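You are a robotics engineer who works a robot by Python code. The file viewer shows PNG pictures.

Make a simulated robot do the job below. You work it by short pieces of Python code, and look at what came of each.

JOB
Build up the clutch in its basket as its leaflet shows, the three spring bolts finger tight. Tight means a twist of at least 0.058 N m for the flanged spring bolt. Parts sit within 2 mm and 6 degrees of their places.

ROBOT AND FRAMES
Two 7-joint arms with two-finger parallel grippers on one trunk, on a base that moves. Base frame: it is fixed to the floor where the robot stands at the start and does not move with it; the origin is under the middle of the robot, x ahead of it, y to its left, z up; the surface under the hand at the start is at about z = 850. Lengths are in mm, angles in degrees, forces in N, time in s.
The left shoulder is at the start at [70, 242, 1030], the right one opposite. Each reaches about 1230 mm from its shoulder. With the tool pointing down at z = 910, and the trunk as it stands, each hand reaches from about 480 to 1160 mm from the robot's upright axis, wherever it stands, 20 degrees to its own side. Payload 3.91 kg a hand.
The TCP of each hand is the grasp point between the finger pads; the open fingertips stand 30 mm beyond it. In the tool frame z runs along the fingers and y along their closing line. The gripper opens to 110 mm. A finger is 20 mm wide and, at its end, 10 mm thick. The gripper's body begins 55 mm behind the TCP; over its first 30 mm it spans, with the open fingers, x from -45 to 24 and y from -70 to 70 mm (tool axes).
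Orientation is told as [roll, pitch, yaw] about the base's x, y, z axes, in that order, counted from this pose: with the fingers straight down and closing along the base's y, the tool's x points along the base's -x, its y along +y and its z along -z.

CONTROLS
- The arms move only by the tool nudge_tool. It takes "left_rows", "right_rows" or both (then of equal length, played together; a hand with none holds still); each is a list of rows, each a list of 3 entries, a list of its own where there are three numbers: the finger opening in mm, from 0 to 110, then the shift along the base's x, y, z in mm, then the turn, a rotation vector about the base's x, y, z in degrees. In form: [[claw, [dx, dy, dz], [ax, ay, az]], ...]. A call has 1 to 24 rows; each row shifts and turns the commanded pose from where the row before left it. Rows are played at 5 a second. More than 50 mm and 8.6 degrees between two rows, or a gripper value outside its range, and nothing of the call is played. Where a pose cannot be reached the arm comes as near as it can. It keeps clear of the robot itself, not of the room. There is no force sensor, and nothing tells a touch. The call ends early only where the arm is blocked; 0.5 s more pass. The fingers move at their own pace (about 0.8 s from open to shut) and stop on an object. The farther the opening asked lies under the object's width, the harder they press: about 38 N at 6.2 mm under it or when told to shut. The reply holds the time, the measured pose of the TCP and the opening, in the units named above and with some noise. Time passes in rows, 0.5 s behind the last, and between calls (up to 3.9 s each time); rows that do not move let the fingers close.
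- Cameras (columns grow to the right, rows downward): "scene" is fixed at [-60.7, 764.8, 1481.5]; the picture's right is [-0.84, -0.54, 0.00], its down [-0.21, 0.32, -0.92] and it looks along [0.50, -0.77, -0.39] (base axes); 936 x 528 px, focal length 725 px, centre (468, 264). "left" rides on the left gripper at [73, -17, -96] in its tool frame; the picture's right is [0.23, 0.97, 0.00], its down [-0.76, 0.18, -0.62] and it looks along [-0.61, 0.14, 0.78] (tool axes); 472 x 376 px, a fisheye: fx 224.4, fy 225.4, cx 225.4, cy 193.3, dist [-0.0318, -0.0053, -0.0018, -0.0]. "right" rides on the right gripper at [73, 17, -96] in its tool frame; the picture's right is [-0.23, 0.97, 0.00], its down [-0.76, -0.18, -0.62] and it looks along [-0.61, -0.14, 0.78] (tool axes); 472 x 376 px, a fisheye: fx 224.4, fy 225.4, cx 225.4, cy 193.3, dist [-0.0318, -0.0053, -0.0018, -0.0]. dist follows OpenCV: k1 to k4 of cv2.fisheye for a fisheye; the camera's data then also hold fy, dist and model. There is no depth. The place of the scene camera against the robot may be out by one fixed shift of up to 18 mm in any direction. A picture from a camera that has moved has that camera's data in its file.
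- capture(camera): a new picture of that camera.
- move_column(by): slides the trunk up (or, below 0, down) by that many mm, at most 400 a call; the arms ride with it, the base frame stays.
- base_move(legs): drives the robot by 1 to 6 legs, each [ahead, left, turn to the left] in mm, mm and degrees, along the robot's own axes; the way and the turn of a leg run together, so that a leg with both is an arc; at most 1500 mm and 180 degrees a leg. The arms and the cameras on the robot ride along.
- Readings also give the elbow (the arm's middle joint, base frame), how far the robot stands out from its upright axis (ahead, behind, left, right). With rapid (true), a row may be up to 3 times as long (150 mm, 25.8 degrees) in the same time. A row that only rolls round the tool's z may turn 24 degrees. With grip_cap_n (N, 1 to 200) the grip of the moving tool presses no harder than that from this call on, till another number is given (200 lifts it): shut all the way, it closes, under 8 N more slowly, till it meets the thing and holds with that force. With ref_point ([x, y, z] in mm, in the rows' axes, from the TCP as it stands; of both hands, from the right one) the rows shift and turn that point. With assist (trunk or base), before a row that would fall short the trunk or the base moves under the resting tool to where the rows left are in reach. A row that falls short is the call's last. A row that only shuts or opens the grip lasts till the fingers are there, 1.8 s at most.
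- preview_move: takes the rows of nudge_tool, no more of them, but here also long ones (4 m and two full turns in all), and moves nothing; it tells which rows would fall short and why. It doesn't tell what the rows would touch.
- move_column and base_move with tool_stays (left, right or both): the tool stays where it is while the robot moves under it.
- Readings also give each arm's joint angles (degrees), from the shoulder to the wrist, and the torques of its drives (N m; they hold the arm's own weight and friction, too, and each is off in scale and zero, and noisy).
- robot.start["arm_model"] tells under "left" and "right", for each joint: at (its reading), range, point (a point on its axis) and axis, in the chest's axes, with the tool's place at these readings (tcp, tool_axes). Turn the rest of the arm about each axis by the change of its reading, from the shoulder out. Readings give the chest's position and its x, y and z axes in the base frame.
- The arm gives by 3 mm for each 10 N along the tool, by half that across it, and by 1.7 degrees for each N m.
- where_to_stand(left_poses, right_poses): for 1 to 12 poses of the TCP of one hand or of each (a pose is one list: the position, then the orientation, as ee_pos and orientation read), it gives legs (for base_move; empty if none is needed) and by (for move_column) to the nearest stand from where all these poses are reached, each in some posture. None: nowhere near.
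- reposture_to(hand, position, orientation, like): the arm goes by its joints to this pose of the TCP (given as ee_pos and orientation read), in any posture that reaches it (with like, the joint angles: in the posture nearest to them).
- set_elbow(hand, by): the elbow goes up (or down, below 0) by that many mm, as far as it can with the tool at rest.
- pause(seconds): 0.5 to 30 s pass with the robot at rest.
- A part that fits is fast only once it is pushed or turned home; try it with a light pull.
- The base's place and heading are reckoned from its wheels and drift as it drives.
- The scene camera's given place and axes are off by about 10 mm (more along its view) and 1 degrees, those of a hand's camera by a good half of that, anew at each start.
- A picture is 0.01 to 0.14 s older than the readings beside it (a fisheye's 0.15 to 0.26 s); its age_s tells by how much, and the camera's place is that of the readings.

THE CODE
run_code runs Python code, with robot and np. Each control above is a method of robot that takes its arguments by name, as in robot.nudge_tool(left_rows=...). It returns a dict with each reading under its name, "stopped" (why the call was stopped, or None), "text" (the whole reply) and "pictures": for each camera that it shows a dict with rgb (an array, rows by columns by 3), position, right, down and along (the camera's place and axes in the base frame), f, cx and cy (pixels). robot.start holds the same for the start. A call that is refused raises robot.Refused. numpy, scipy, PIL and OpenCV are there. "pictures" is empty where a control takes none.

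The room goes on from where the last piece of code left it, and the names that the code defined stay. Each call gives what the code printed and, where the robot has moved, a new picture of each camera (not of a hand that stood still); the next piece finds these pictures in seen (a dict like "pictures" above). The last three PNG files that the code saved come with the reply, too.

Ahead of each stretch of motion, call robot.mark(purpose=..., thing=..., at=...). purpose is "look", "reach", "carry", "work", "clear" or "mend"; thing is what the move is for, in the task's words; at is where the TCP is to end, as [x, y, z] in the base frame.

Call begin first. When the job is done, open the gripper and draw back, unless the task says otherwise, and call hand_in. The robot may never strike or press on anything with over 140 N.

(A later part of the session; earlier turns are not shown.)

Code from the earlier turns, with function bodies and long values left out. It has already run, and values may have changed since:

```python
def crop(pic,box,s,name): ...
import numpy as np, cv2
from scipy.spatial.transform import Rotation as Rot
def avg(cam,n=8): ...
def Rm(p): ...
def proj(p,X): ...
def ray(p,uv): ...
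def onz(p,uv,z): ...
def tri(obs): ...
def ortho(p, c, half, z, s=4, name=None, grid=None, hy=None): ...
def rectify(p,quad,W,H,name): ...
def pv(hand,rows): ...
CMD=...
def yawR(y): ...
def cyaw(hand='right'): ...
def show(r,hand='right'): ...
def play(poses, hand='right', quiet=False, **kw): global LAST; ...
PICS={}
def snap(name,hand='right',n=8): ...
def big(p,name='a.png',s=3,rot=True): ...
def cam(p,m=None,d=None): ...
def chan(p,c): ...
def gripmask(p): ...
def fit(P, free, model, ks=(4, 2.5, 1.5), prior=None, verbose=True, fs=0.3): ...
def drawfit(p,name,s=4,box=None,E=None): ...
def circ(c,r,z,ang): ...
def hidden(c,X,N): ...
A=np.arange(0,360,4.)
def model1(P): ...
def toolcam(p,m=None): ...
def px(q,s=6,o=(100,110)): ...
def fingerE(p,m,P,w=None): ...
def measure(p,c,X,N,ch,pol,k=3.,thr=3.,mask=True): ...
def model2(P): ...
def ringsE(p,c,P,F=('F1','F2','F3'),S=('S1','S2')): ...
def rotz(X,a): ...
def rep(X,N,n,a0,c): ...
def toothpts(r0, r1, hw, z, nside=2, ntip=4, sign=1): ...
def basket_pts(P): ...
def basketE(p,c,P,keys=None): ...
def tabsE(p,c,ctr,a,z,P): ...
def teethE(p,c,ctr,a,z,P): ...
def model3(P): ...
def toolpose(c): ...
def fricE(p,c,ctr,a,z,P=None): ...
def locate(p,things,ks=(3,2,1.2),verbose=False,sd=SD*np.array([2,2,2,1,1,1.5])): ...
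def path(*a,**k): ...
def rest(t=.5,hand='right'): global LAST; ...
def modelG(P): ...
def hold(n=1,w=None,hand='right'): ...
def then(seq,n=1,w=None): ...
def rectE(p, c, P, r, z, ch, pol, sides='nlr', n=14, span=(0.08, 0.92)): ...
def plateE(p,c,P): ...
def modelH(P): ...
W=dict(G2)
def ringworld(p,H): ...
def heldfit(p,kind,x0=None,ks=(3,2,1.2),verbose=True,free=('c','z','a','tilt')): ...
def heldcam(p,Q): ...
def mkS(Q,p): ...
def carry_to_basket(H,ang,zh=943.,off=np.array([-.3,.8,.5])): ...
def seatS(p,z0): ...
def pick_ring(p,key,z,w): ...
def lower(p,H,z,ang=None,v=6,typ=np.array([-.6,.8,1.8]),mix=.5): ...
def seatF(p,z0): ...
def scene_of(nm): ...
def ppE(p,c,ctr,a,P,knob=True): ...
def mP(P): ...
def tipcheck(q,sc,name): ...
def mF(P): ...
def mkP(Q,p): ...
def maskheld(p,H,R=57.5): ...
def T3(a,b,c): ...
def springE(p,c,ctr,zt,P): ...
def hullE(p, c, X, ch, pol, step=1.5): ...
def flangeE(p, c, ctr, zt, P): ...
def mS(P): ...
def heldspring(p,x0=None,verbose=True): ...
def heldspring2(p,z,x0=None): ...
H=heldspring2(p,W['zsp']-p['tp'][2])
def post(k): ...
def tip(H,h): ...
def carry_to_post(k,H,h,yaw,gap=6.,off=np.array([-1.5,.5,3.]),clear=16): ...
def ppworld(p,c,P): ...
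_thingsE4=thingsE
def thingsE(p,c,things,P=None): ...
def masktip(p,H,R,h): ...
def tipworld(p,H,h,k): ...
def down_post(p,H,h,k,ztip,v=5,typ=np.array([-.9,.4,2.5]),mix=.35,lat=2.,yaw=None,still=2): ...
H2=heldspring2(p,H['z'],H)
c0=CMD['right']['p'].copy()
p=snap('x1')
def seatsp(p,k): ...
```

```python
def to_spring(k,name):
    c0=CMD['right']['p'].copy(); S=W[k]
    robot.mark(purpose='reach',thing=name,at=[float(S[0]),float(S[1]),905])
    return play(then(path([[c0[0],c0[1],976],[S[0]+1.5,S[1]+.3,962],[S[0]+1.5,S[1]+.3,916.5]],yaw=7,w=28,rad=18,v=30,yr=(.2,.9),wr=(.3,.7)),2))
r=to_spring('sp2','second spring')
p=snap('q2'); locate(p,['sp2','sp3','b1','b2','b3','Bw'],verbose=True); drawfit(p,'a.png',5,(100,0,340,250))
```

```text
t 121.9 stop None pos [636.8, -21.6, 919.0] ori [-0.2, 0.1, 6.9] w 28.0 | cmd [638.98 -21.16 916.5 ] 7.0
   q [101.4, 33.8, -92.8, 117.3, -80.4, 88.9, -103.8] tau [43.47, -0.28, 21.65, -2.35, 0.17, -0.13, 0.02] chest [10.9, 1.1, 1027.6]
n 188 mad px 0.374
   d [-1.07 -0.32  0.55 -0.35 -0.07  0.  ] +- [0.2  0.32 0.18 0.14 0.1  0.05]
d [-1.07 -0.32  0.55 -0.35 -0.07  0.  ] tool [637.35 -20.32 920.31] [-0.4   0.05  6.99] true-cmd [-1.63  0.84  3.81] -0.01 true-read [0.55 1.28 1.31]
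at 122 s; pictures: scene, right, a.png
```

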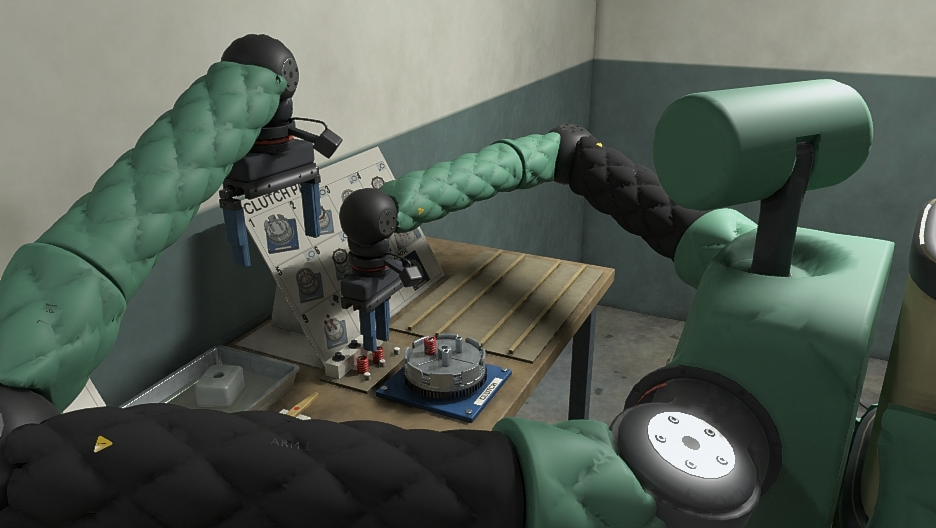

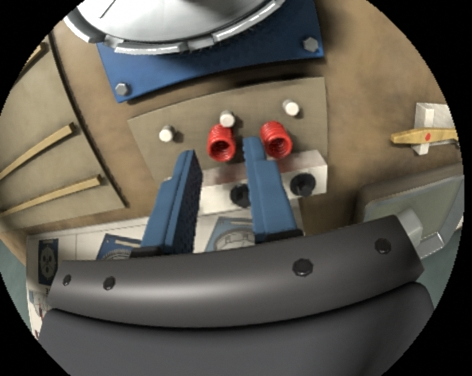

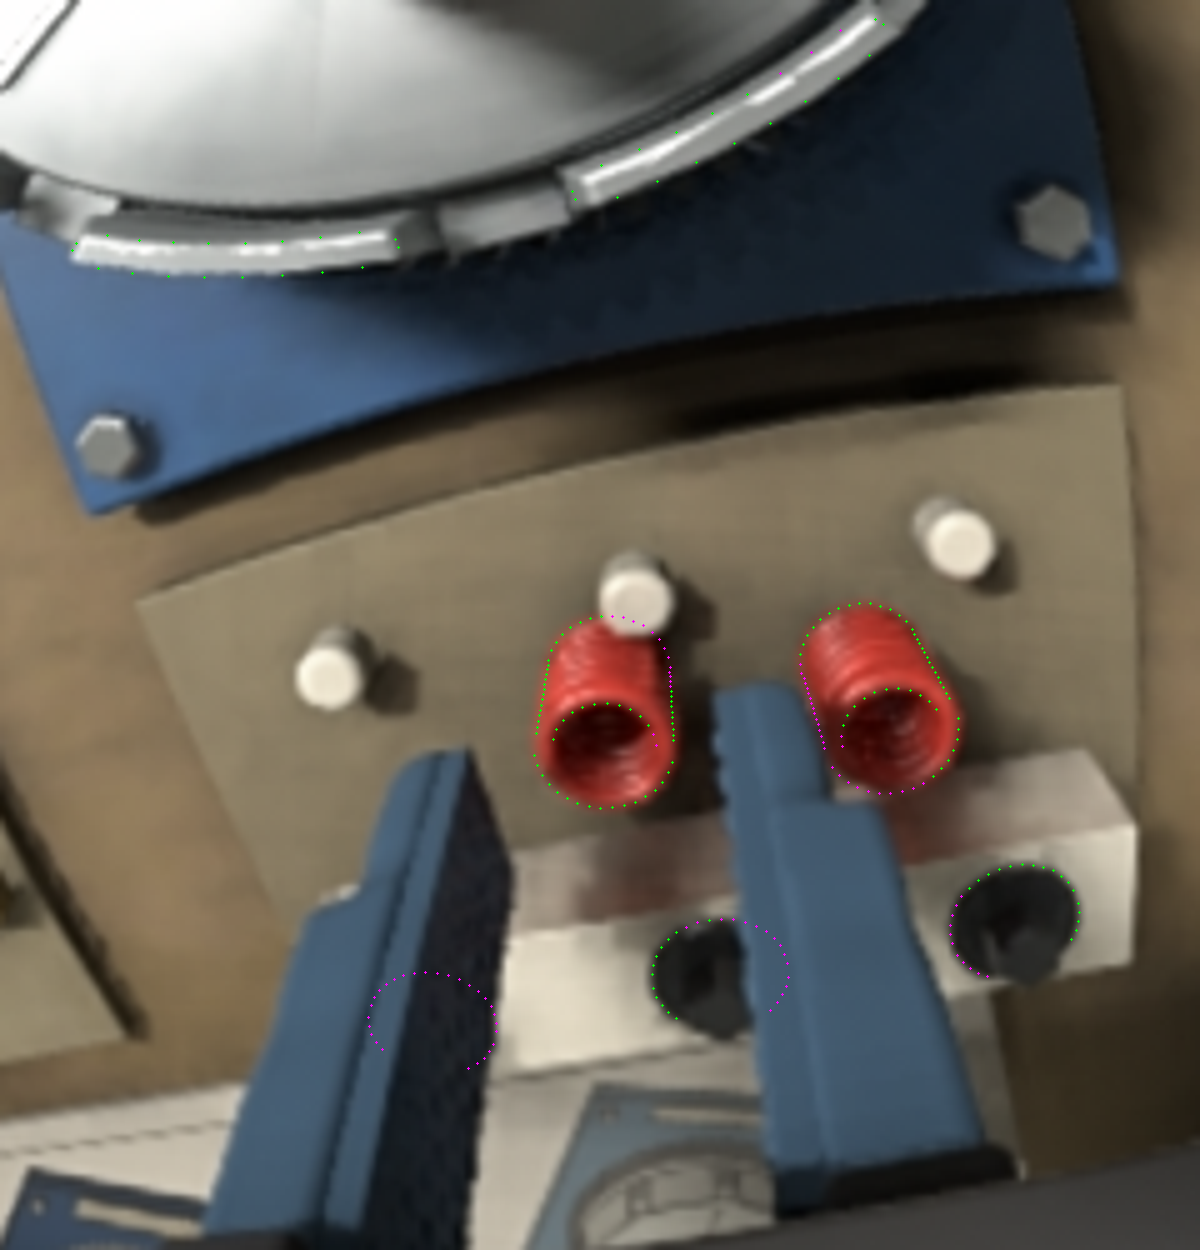

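```python
r=pick_ring(p,'sp2',905.,14.5)
p=snap('u2'); locate(p,['sp3','b1','b2','b3','Bw'])
p['gm']=cv2.erode(gripmask(p),np.ones((5,5),np.uint8)); H=heldspring2(p,W['zsp']-p['tp'][2]); print(H['z']); drawfit(p,'a.png',10,(170,100,280,200))
assert 17<p['w']<19 and np.abs(H['tilt']).max()<2
robot.mark(purpose='carry',thing='second spring',at=[499,-54,951])
r=carry_to_post('A',H,25.7,7.,off=np.array([-1,.5,2.]))
p=snap('v2'); p['gm']=cv2.erode(gripmask(p),np.ones((5,5),np.uint8)); H2=heldspring2(p,H['z'],H)
masktip(p,H,9.3,26); locate(p,['Pl','Bw','Bp','PP']); drawfit(p,'b.png',5,(100,0,340,250)); tipworld(p,H,25.7,'A'); tipworld(p,H2,25.7,'A')
```

```text
t 123.9 stop None pos [639.5, -21.2, 903.7] ori [-0.3, 0.3, 6.9] w 17.0 | cmd [639.12 -22.29 901.19] 7.0
   q [100.3, 33.8, -93.4, 117.3, -81.6, 88.3, -103.8] tau [43.18, -0.46, 20.51, -3.41, 0.33, -0.37, -0.14] chest [10.8, 1.1, 1027.5]
d [-1.06  1.06  1.1  -0.13 -0.03  0.02] tool [638.23 -20.93 904.69] [-0.31  0.24  7.03] true-cmd [-0.89  1.36  3.5 ] 0.03 true-read [-1.27  0.27  0.99]
n 36 mad px 0.222
   c [-0.45 -0.37] +- [0.05 0.07]
   tilt [-0.22 -0.29] +- [0.22 0.21]
-23.674988480022762
Traceback (most recent call last):
  File "code61", line 5, in <module>
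    assert 17<p['w']<19 and np.abs(H['tilt']).max()<2
           ^^^^^^^^^^^^^^^^^^^^^^^^^^^^^^^^^^^^^^^^^^
AssertionError
at 124 s; pictures: scene, right, a.png
```

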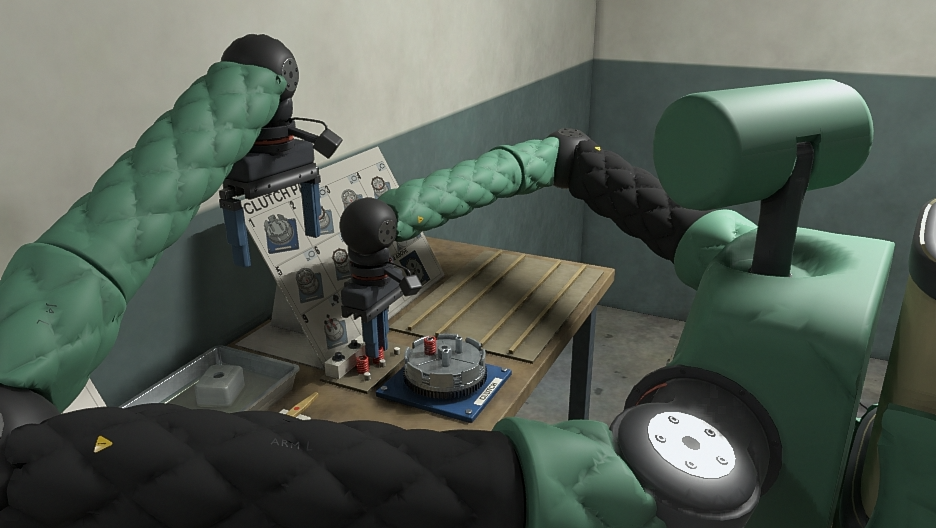

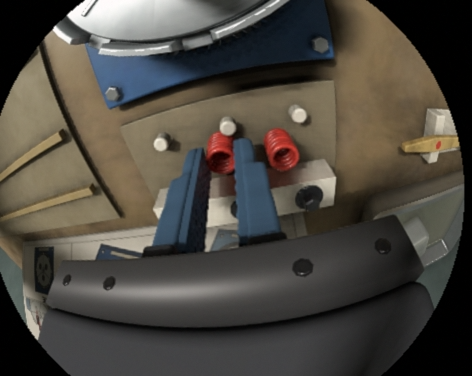

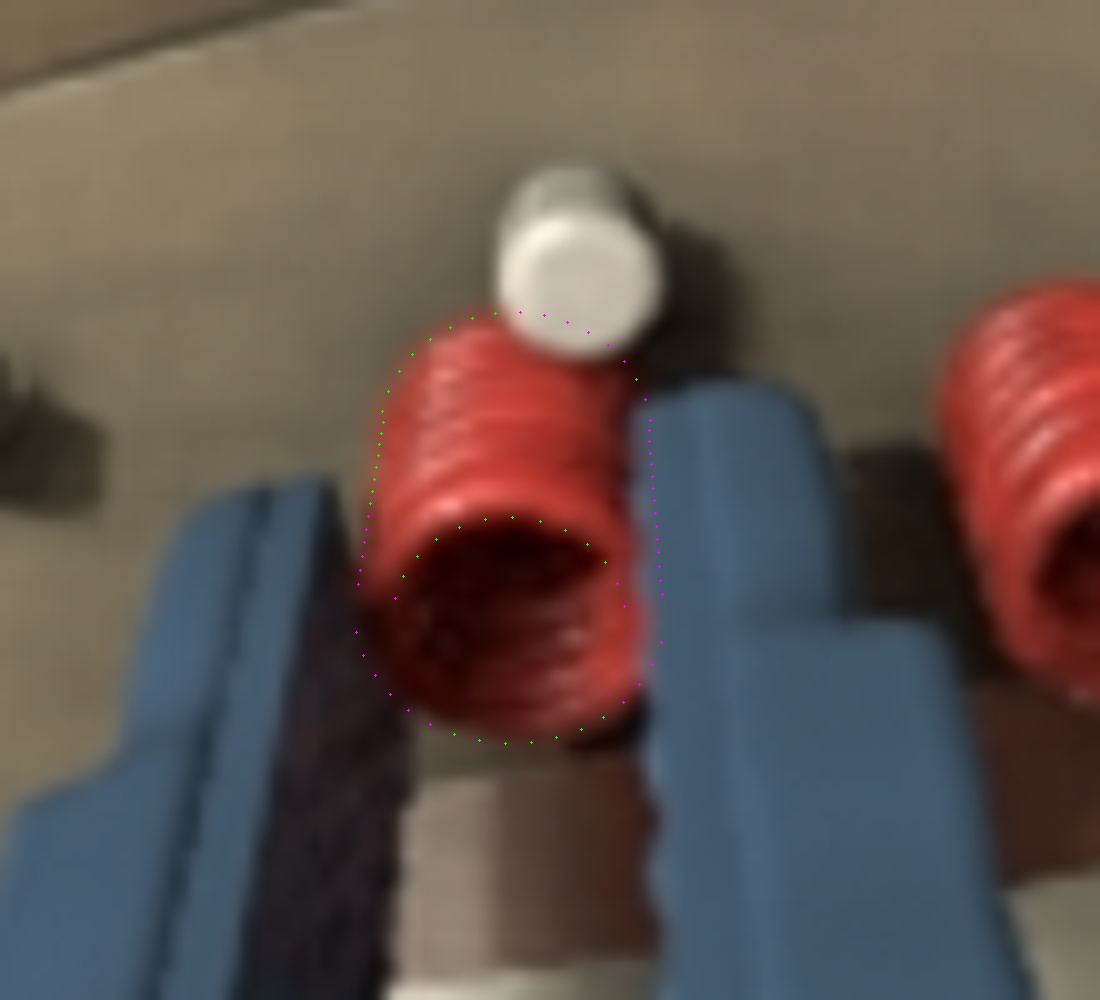

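```python
robot.mark(purpose='carry',thing='second spring',at=[499,-54,951])
r=carry_to_post('A',H,25.7,7.,off=np.array([-1,.5,2.]))
p=snap('v2'); p['gm']=cv2.erode(gripmask(p),np.ones((5,5),np.uint8)); H2=heldspring2(p,H['z'],H); drawfit(p,'a.png',10,(170,100,280,200))
masktip(p,H,9.3,26); locate(p,['Pl','Bw','Bp','PP']); drawfit(p,'b.png',5,(100,0,340,250)); tipworld(p,H,25.7,'A'); tipworld(p,H2,25.7,'A')
```

```text
t 126.6 stop None pos [496.7, -53.6, 980.1] ori [-0.1, 0.2, 7.0] w 17.0 | cmd [500.28 -54.29 978.35] 7.0
   q [106.9, 39.0, -87.9, 133.6, -72.1, 90.2, -92.2] tau [37.51, -2.43, 18.78, -5.22, 0.13, -0.02, 0.0] chest [9.5, 1.2, 1032.0]
n 42 mad px 0.202
   c [-0.52 -0.33] +- [0.05 0.06]
   tilt [-0.25 -0.45] +- [0.19 0.17]
d [-0.37  0.17 -0.52  0.01  0.18 -0.07] tool [497.55 -53.42 979.49] [-0.08  0.26  6.89] true-cmd [-2.73  0.87  1.14] -0.11 true-read [ 0.85  0.18 -0.61]
tip [497.08 -54.02 930.12] err [-1.95  0.27]
tip [497.08 -54.   930.12] err [-1.95  0.3 ]
at 127 s; pictures: scene, right, a.png, b.png
```

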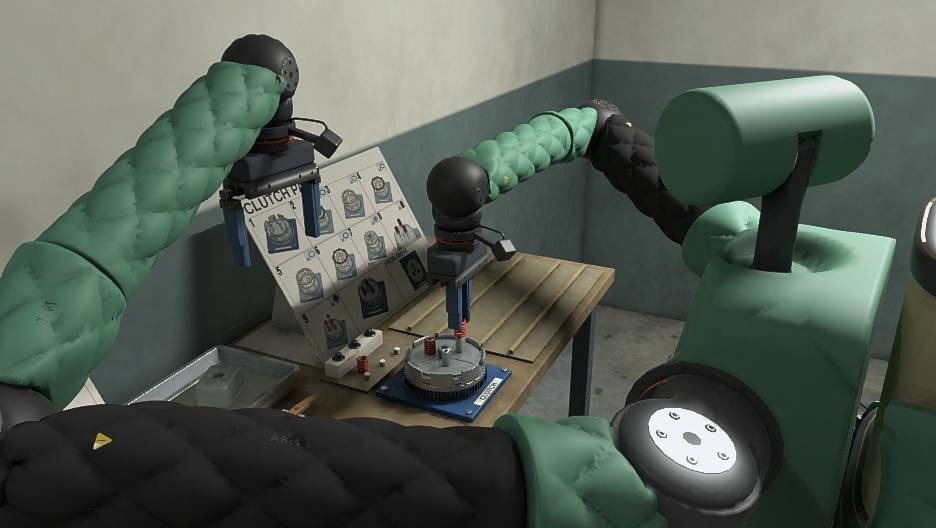

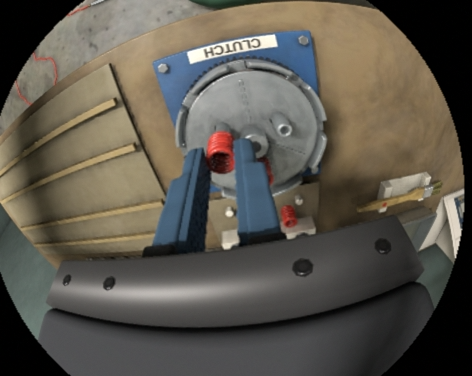

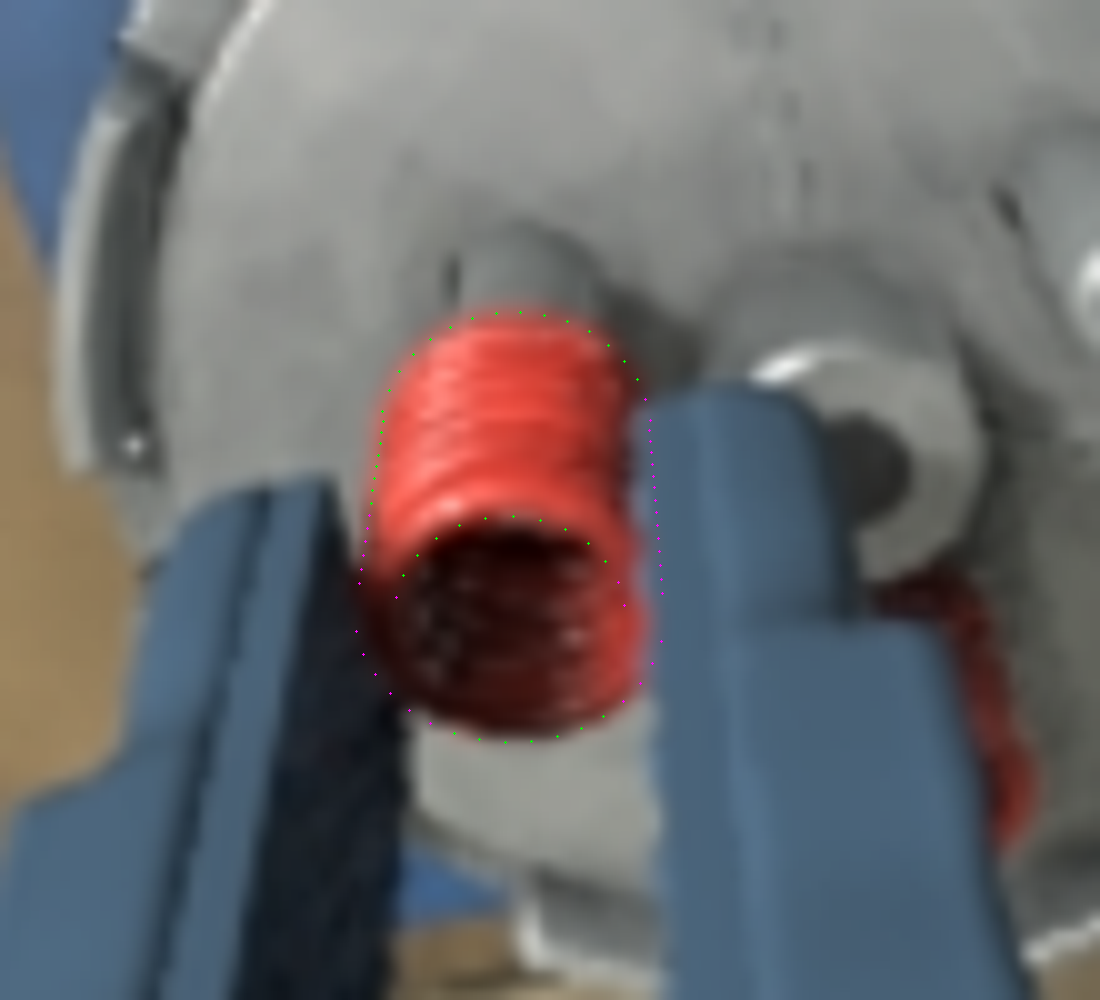

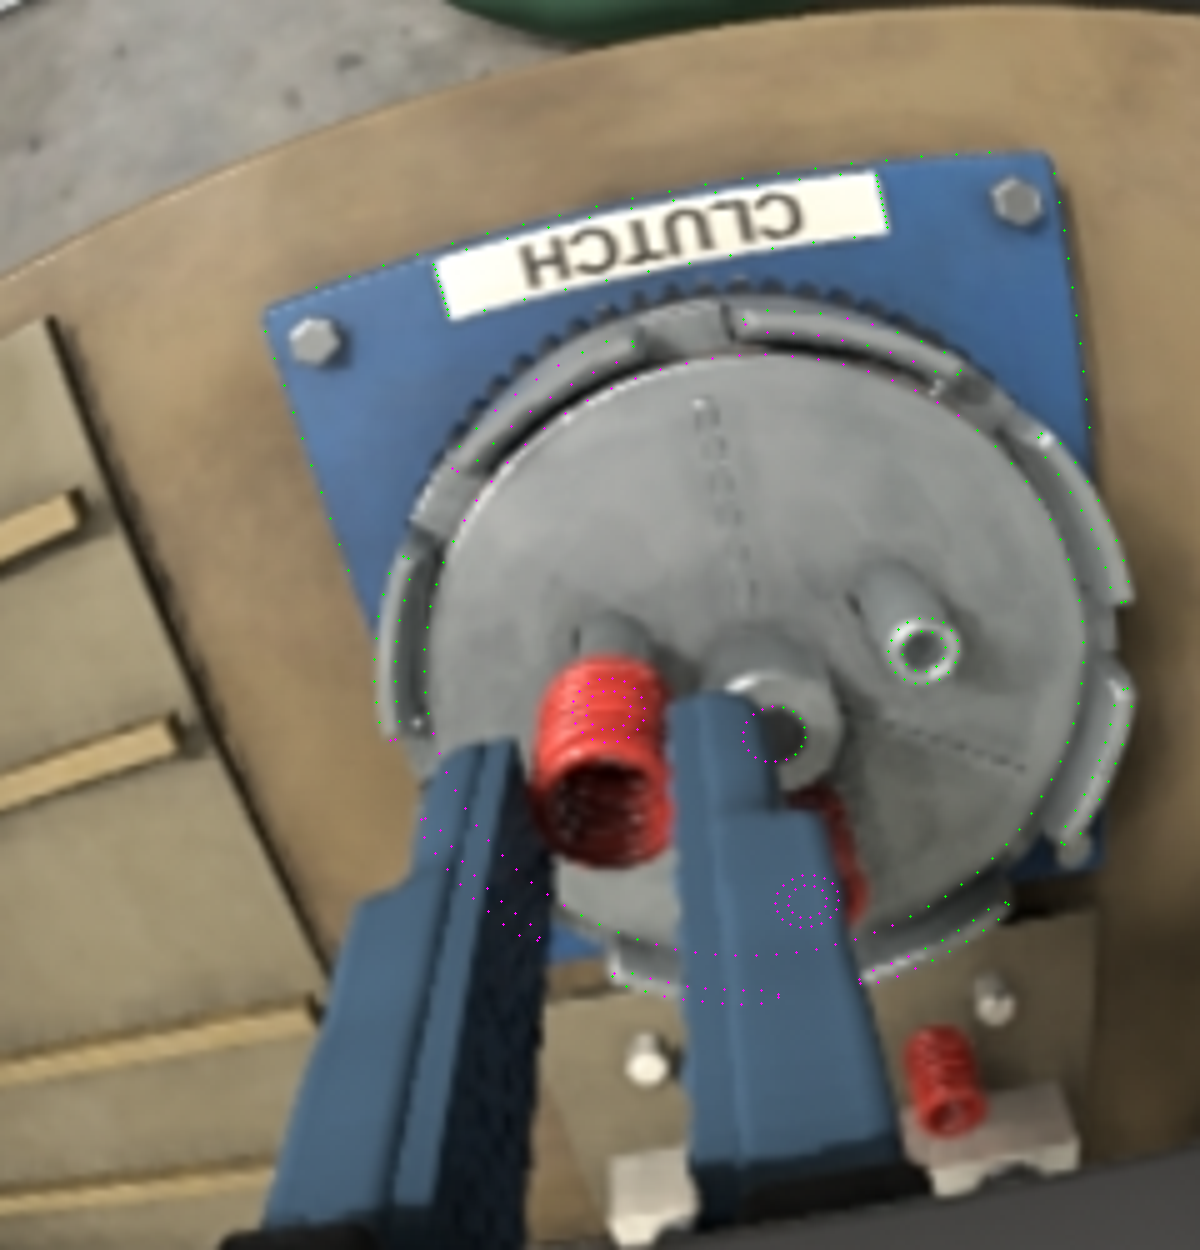

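```python
def place_spring(p,H,k,name,tag):
    r=down_post(p,H,25.7,k,919.)
    p=snap('w'+tag); p['gm']=cv2.erode(gripmask(p),np.ones((5,5),np.uint8)); H2=heldspring2(p,H['z'],H); masktip(p,H,9.3,26); locate(p,['Pl','Bw','Bp','PP']); X=tipworld(p,H2,25.7,k); crop(p,(150,60,300,200),8,'a.png')
    assert X[2]<921 and np.linalg.norm(H2['c']-H['c'])<.5 and np.linalg.norm(H2['tilt']-H['tilt'])<1.2
    c0=CMD['right']['p'].copy()
    r=play(then(path([c0+np.r_[.7*(post(k)-X[:2]),901.-X[2]]],v=8),1),quiet=True)
    robot.mark(purpose='clear',thing=name,at=[*map(float,post(k)),972])
    r=play(hold(2,w=28))
    p=snap('x'+tag); locate(p,['Pl','Bw','Bp','PP']); Q=seatsp(p,k); drawfit(p,'b.png',8,(150,60,300,200)); return p
p=place_spring(p,H2,'A','second spring','2')
```

```text
tip [497.08 -54.   930.12] err [-1.95  0.3 ]
t 127.9 stop None pos [498.9, -54.8, 969.0] ori [-0.1, 0.2, 7.0] w 17.0 | cmd [501.59 -54.43 966.75] 7.0
   q [106.0, 39.2, -88.5, 133.7, -73.4, 89.9, -92.3] tau [37.85, -1.8, 17.58, -4.45, 0.16, -0.14, -0.06] chest [9.3, 1.2, 1032.0]
n 42 mad px 0.224
   c [-0.51 -0.33] +- [0.05 0.07]
   tilt [-0.26 -0.38] +- [0.21 0.19]
d [-0.5   0.36  0.46  0.02  0.34 -0.11] tool [500.58 -54.53 968.38] [-0.04  0.42  6.94] true-cmd [-1.01 -0.1   1.63] -0.06 true-read [ 1.68  0.27 -0.62]
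tip [499.94 -55.09 919.01] err [ 0.92 -0.8 ]
t 129.8 stop None pos [499.9, -54.0, 952.1] ori [-0.2, 0.3, 7.0] w 28.0 | cmd [500.95 -53.87 948.74] 7.0
   q [104.7, 39.1, -89.4, 134.2, -75.3, 89.3, -91.9] tau [36.09, -2.66, 18.22, -5.63, 0.19, -0.25, 0.06] chest [9.3, 1.2, 1032.0]
d [ 2.06  0.83 -0.53 -0.09  0.45 -0.08] tool [500.23 -53.93 951.44] [-0.19  0.51  6.94] true-cmd [-0.72 -0.06  2.7 ] -0.06 true-read [ 0.33  0.07 -0.66]
n 64 mad px 0.25
   c [500.07 -54.74] +- [0.18 0.05]
   z 924.57 +- [0.34]
err [ 1.04670401 -0.44393602]
at 130 s; pictures: scene, right, a.png, b.png
```

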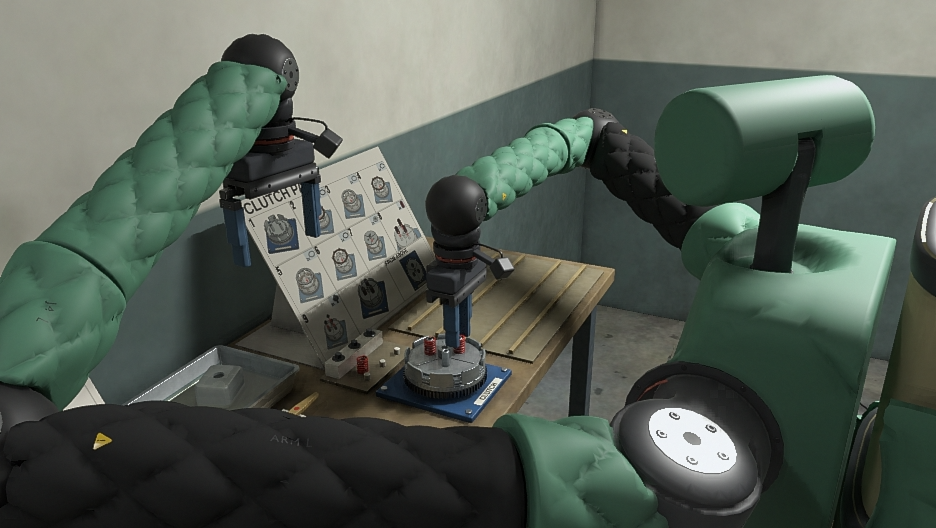

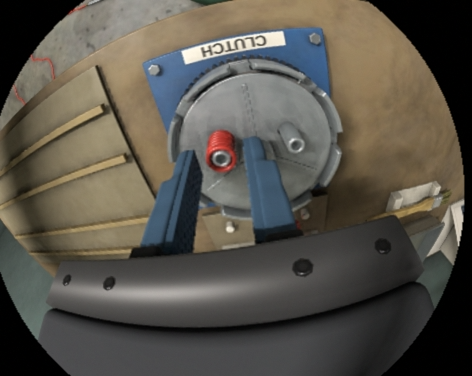

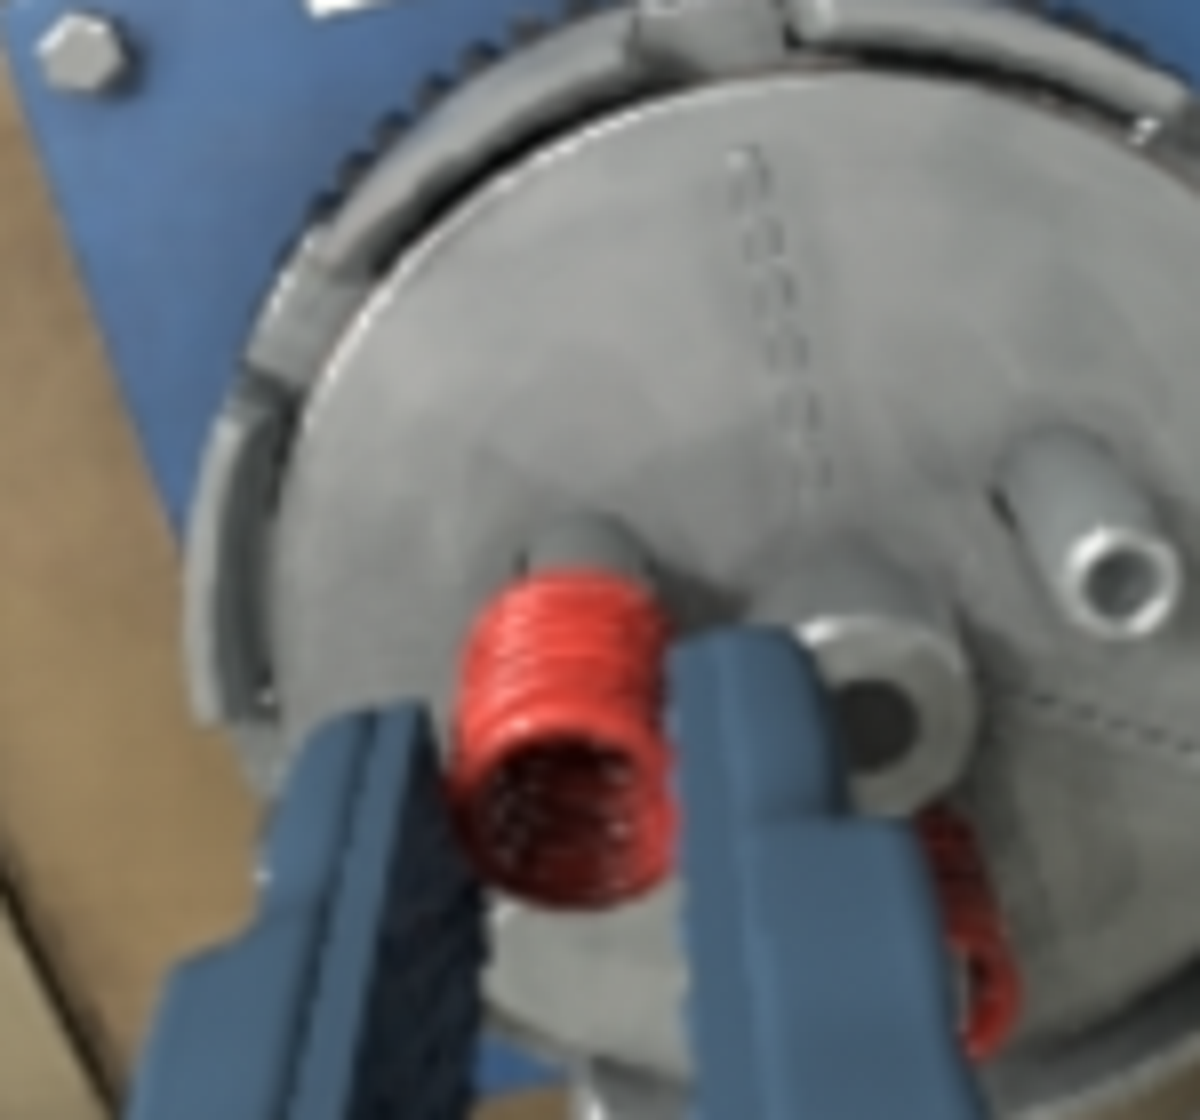

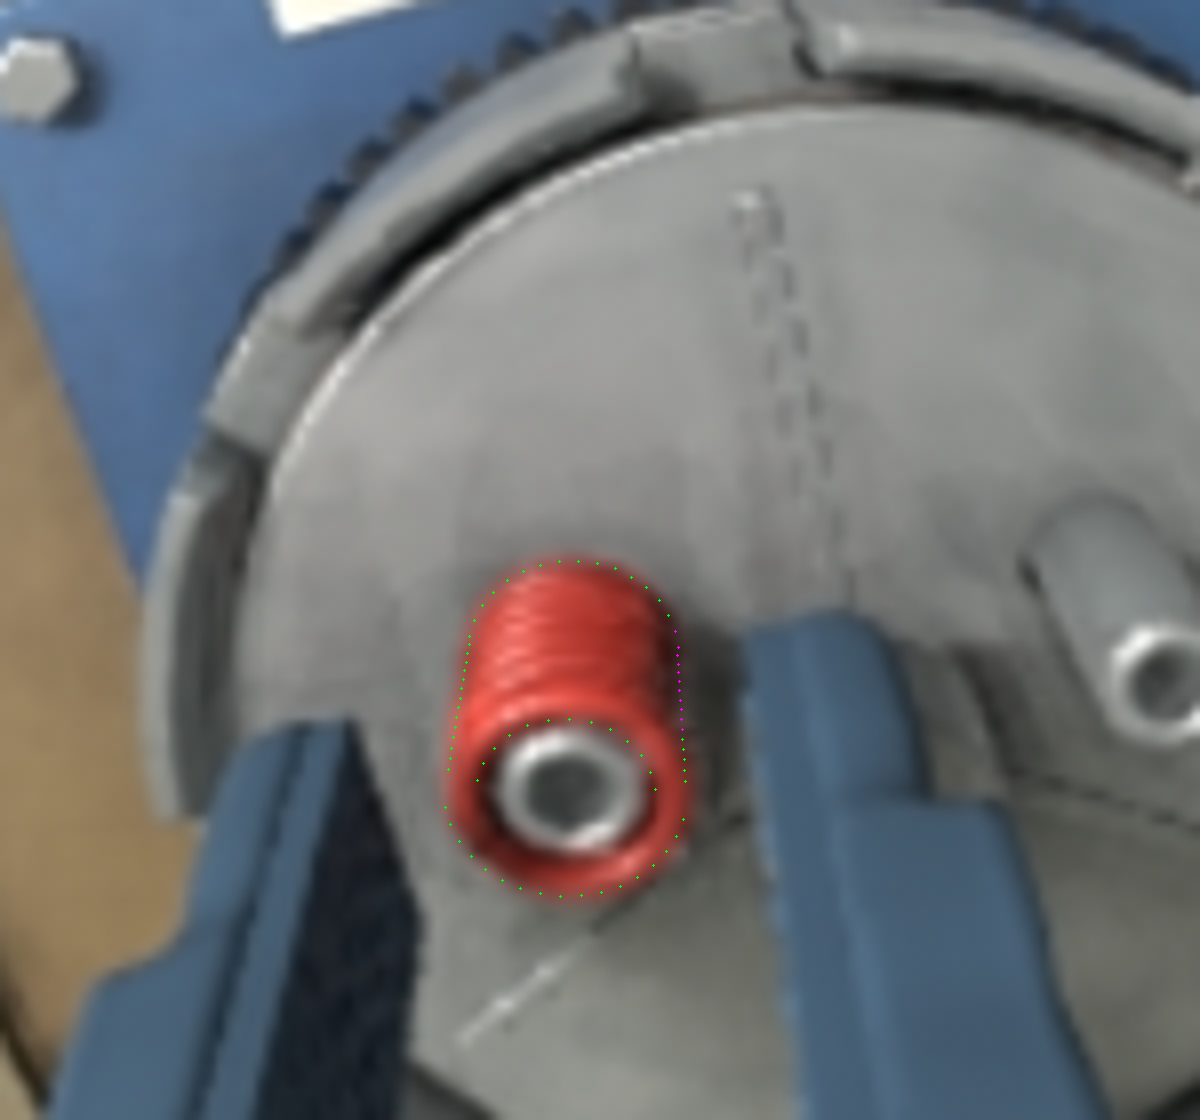

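```python
r=to_spring('sp3','third spring')
p=snap('q3'); locate(p,['sp3','b1','b2','b3','Bw'],verbose=True); drawfit(p,'a.png',5,(100,0,340,250))
assert np.linalg.norm(p['tp'][:2]-W['sp3'])<3
r=pick_ring(p,'sp3',905.,14.)
p=snap('u3'); locate(p,['b1','b2','b3','Bw'],verbose=True)
p['gm']=cv2.erode(gripmask(p),np.ones((5,5),np.uint8)); H=heldspring2(p,W['zsp']-p['tp'][2]); print(H['z']); drawfit(p,'b.png',10,(170,100,280,200)); H1=heldspring(p,dict(H))
```

```text
t 132.4 stop None pos [638.3, 16.1, 918.5] ori [-0.2, 0.2, 7.0] w 28.0 | cmd [640.03  16.11 916.5 ] 7.0
   q [101.1, 29.7, -93.0, 115.3, -80.6, 88.3, -101.9] tau [44.73, -1.38, 21.64, -3.47, 0.18, -0.2, 0.07] chest [9.4, 0.6, 1032.8]
n 71 mad px 0.399
   d [ 0.29  2.51  0.72 -0.    0.12  0.1 ] +- [0.31 0.25 0.32 0.12 0.14 0.07]
d [ 0.29  2.51  0.72 -0.    0.12  0.1 ] tool [638.42  17.16 920.12] [-0.26  0.23  7.08] true-cmd [-1.61  1.06  3.62] 0.08 true-read [0.12 1.06 1.62]
t 134.1 stop None pos [636.9, 13.8, 905.5] ori [-0.2, 0.2, 7.0] w 14.3 | cmd [640.14  14.75 901.38] 7.0
   q [100.2, 29.9, -93.6, 115.6, -81.9, 87.7, -101.7] tau [44.41, 0.33, 21.91, -1.1, 0.29, -0.17, 0.15] chest [9.5, 0.4, 1032.7]
n 61 mad px 0.451
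   d [0.74 1.22 0.39 0.04 0.22 0.05] +- [0.31 0.29 0.41 0.16 0.15 0.09]
d [0.74 1.22 0.39 0.04 0.22 0.05] tool [637.94  16.19 905.36] [-0.1   0.23  6.98] true-cmd [-2.2   1.44  3.98] -0.02 true-read [ 1.04  2.39 -0.14]
n 2 mad px 0.0
   c [0. 0.] +- [0. 0.]
   tilt [0. 0.] +- [0. 0.]
-24.34644391394022
n 4 mad px 0.0
   c [0. 0.] +- [0. 0.]
   z -24.35 +- [0.]
   tilt [0. 0.] +- [0. 0.]
at 134 s; pictures: scene, right, a.png, b.png
```

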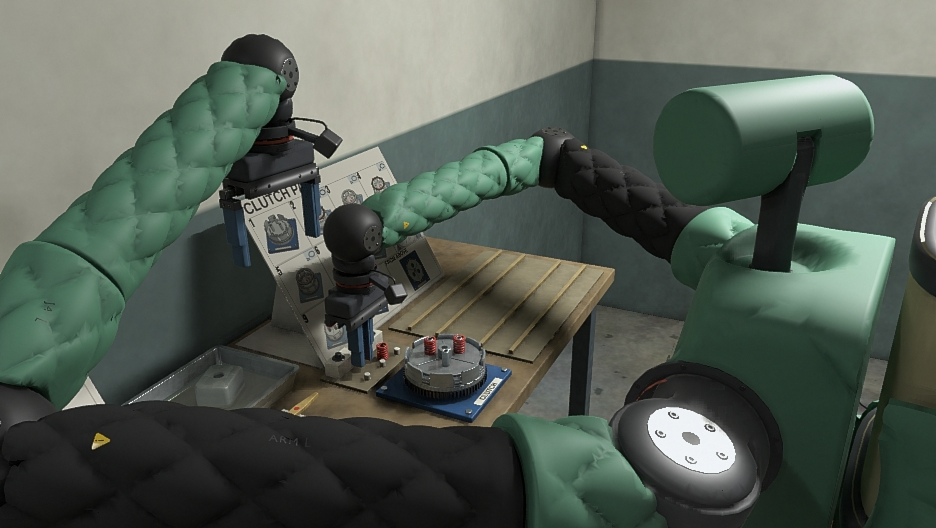

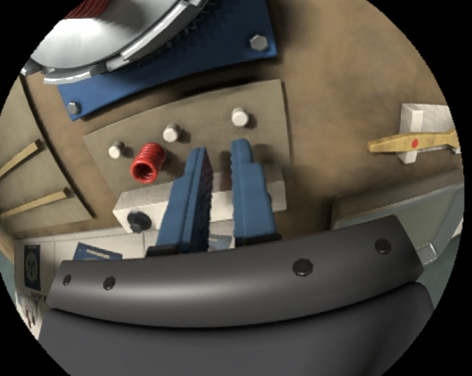

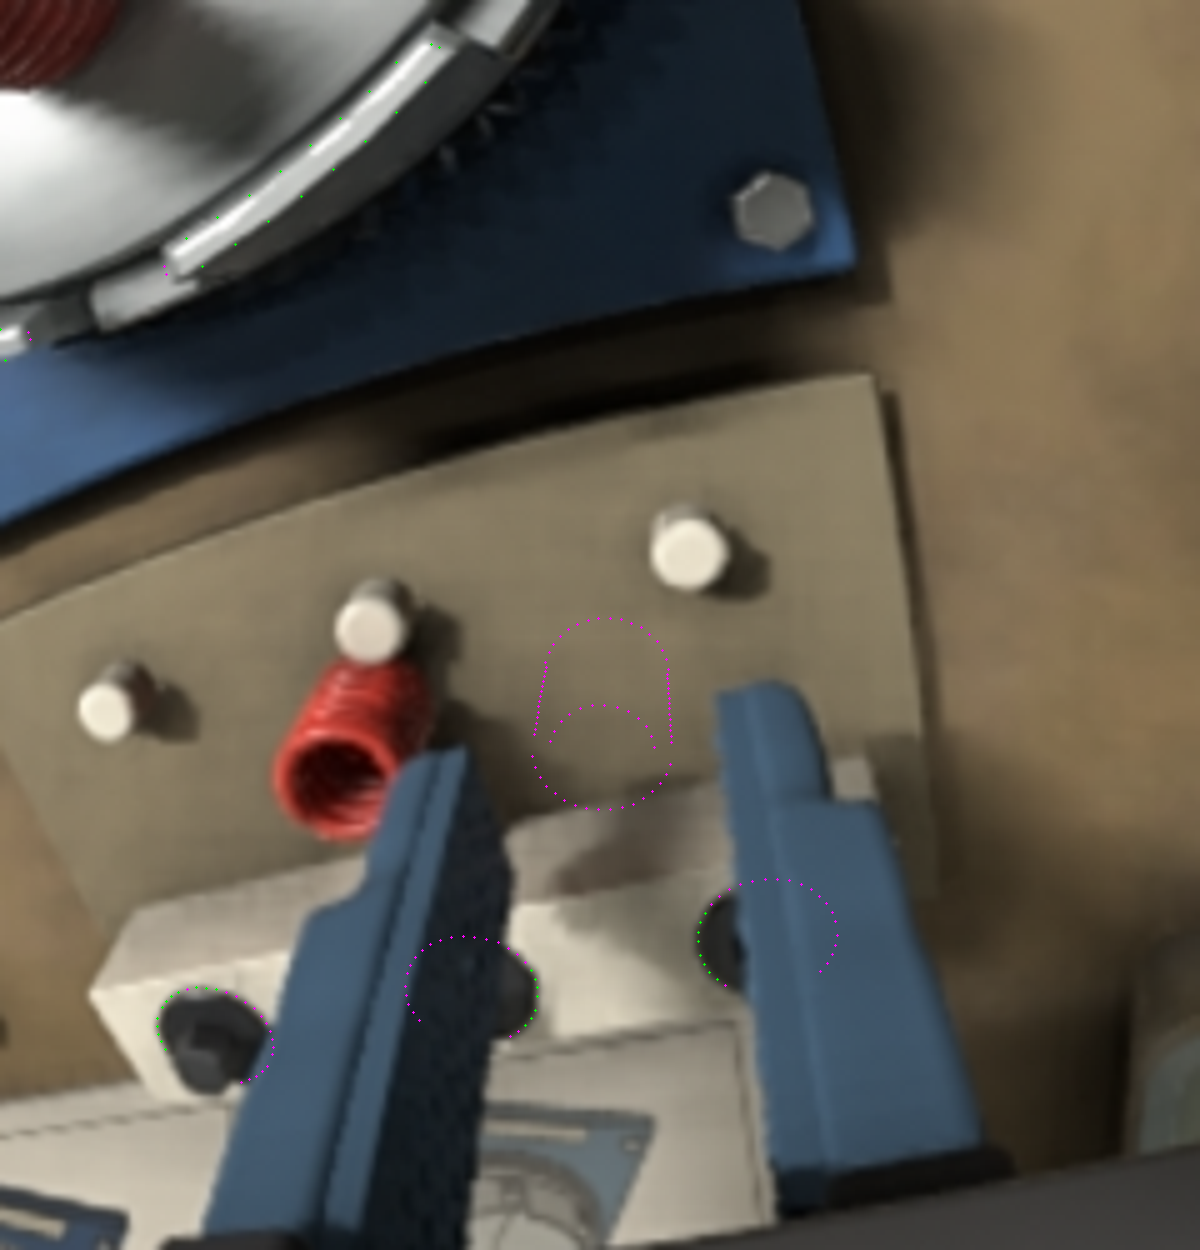

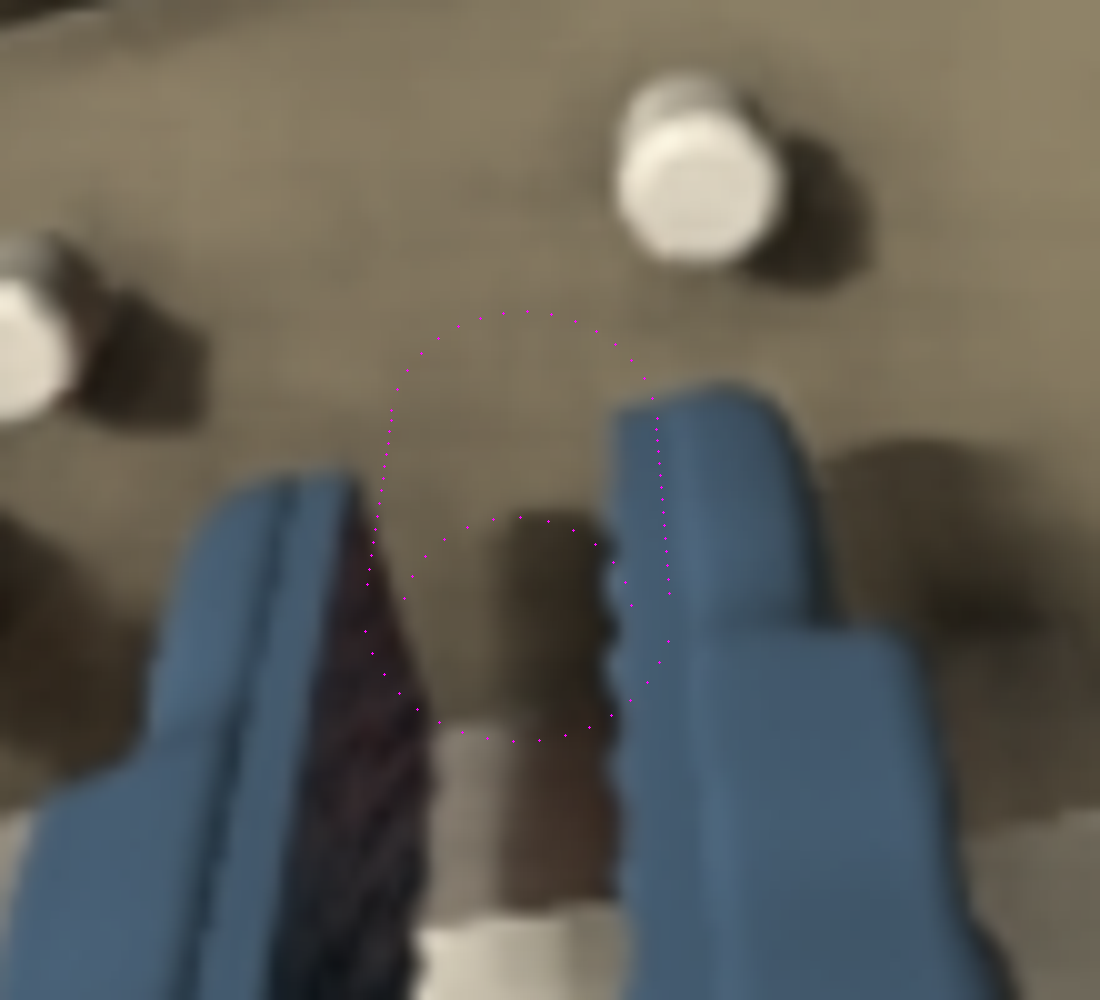

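```python
for nm in ('q3','u3'):
    q=PICS[nm]; q.pop('gm',None)
    Q=fit(dict(c=W['sp2'].copy(),z=W['zsp']),['c'],lambda Q:springE(q,q['c'],Q['c'],Q['z'],W),ks=(6,4,2.5,1.5))
drawfit(q,'a.png',6,(90,90,300,240))
sc=avg('scene',6); crop(sc,(315,315,500,425),7,'b.png')
```

```text
n 47 mad px 0.116
   c [639.09 -20.01] +- [0.02 0.02]
n 11 mad px 0.566
   c [632.94 -21.85] +- [0.27 0.36]
at 134 s; pictures: a.png, b.png
```

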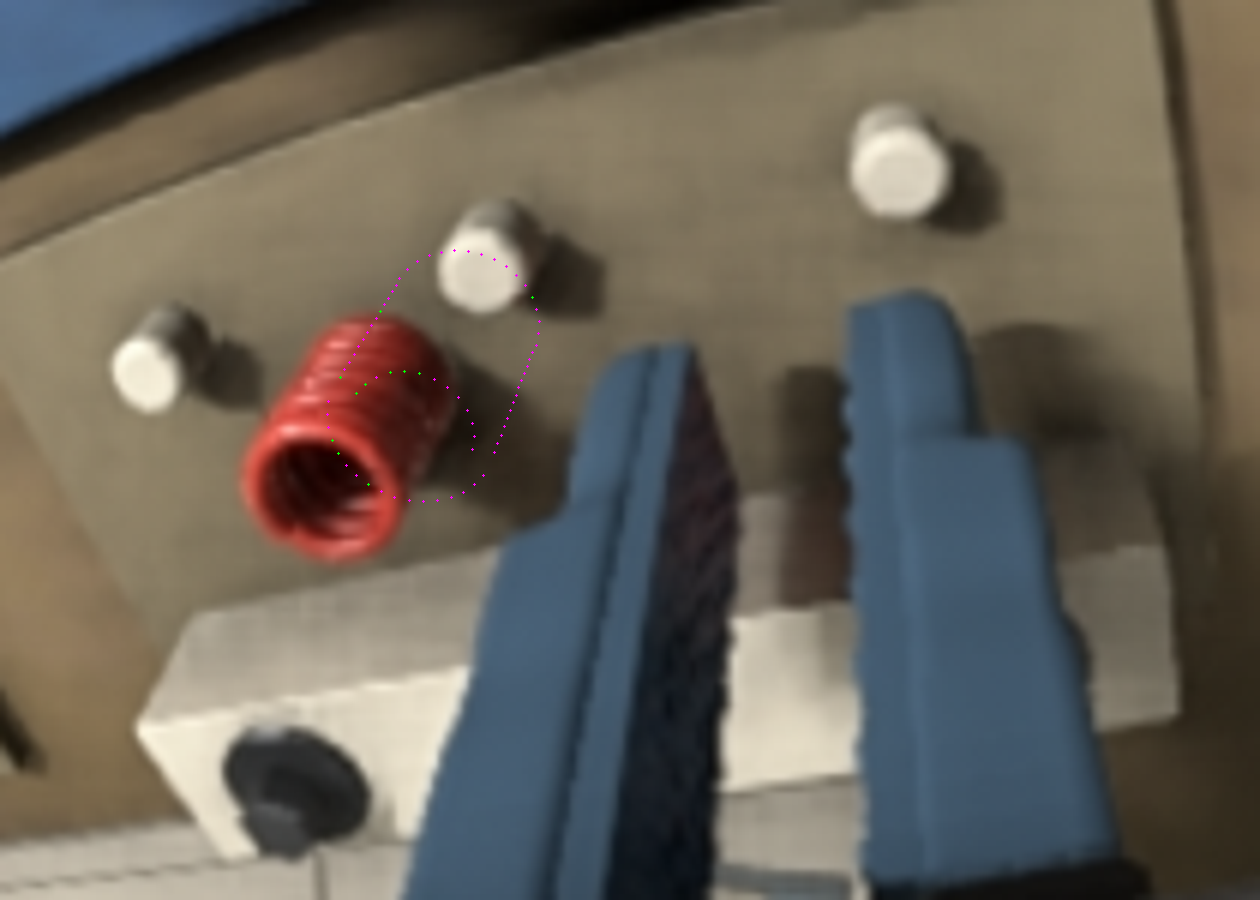

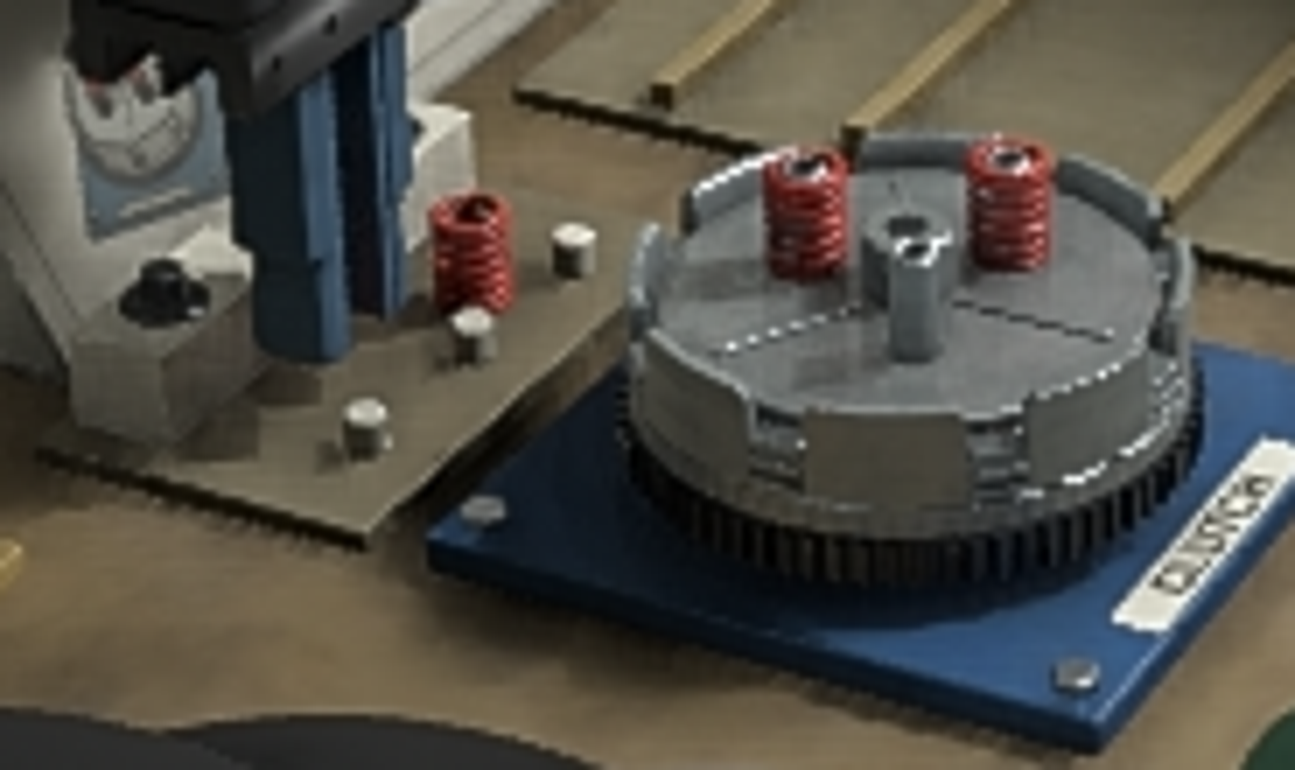

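```python
def findspring(q,guess,c=None):
    c=c or q['c']
    Q=fit(dict(c=np.array(guess,float),z=W['zsp']),['c'],lambda Q:springE(q,c,Q['c'],Q['z'],W),ks=(6,4,2.5,1.5)); return Q['c']
q=PICS['u3']; g=onz(q['c'],px((322,488),6,(90,90)),880.)[:2]; print(g); s_a=findspring(q,g)
rest(1.0); p=snap('u3b'); locate(p,['b1','b2','b3','Bw']); s_b=findspring(p,s_a); drawfit(p,'a.png',6,(90,90,300,240))
```

```text
[638.70568243 -33.84370632]
n 74 mad px 0.311
   c [639.22 -34.37] +- [0.05 0.06]
t 135.1 stop None pos [637.0, 13.8, 905.5] ori [-0.2, 0.2, 7.0] w 14.3 | cmd [640.14  14.75 901.38] 7.0
   q [100.2, 29.9, -93.6, 115.6, -81.9, 87.7, -101.7] tau [44.63, -0.48, 21.12, -3.17, 0.06, -0.1, -0.11] chest [9.6, 0.4, 1032.7]
d [0.46 1.11 0.4  0.04 0.14 0.09] tool [637.87  16.12 905.45] [-0.12  0.16  7.02] true-cmd [-2.27  1.37  4.07] 0.02 true-read [ 0.87  2.32 -0.05]
n 74 mad px 0.291
   c [639.26 -34.35] +- [0.05 0.06]
at 135 s; pictures: scene, a.png
```

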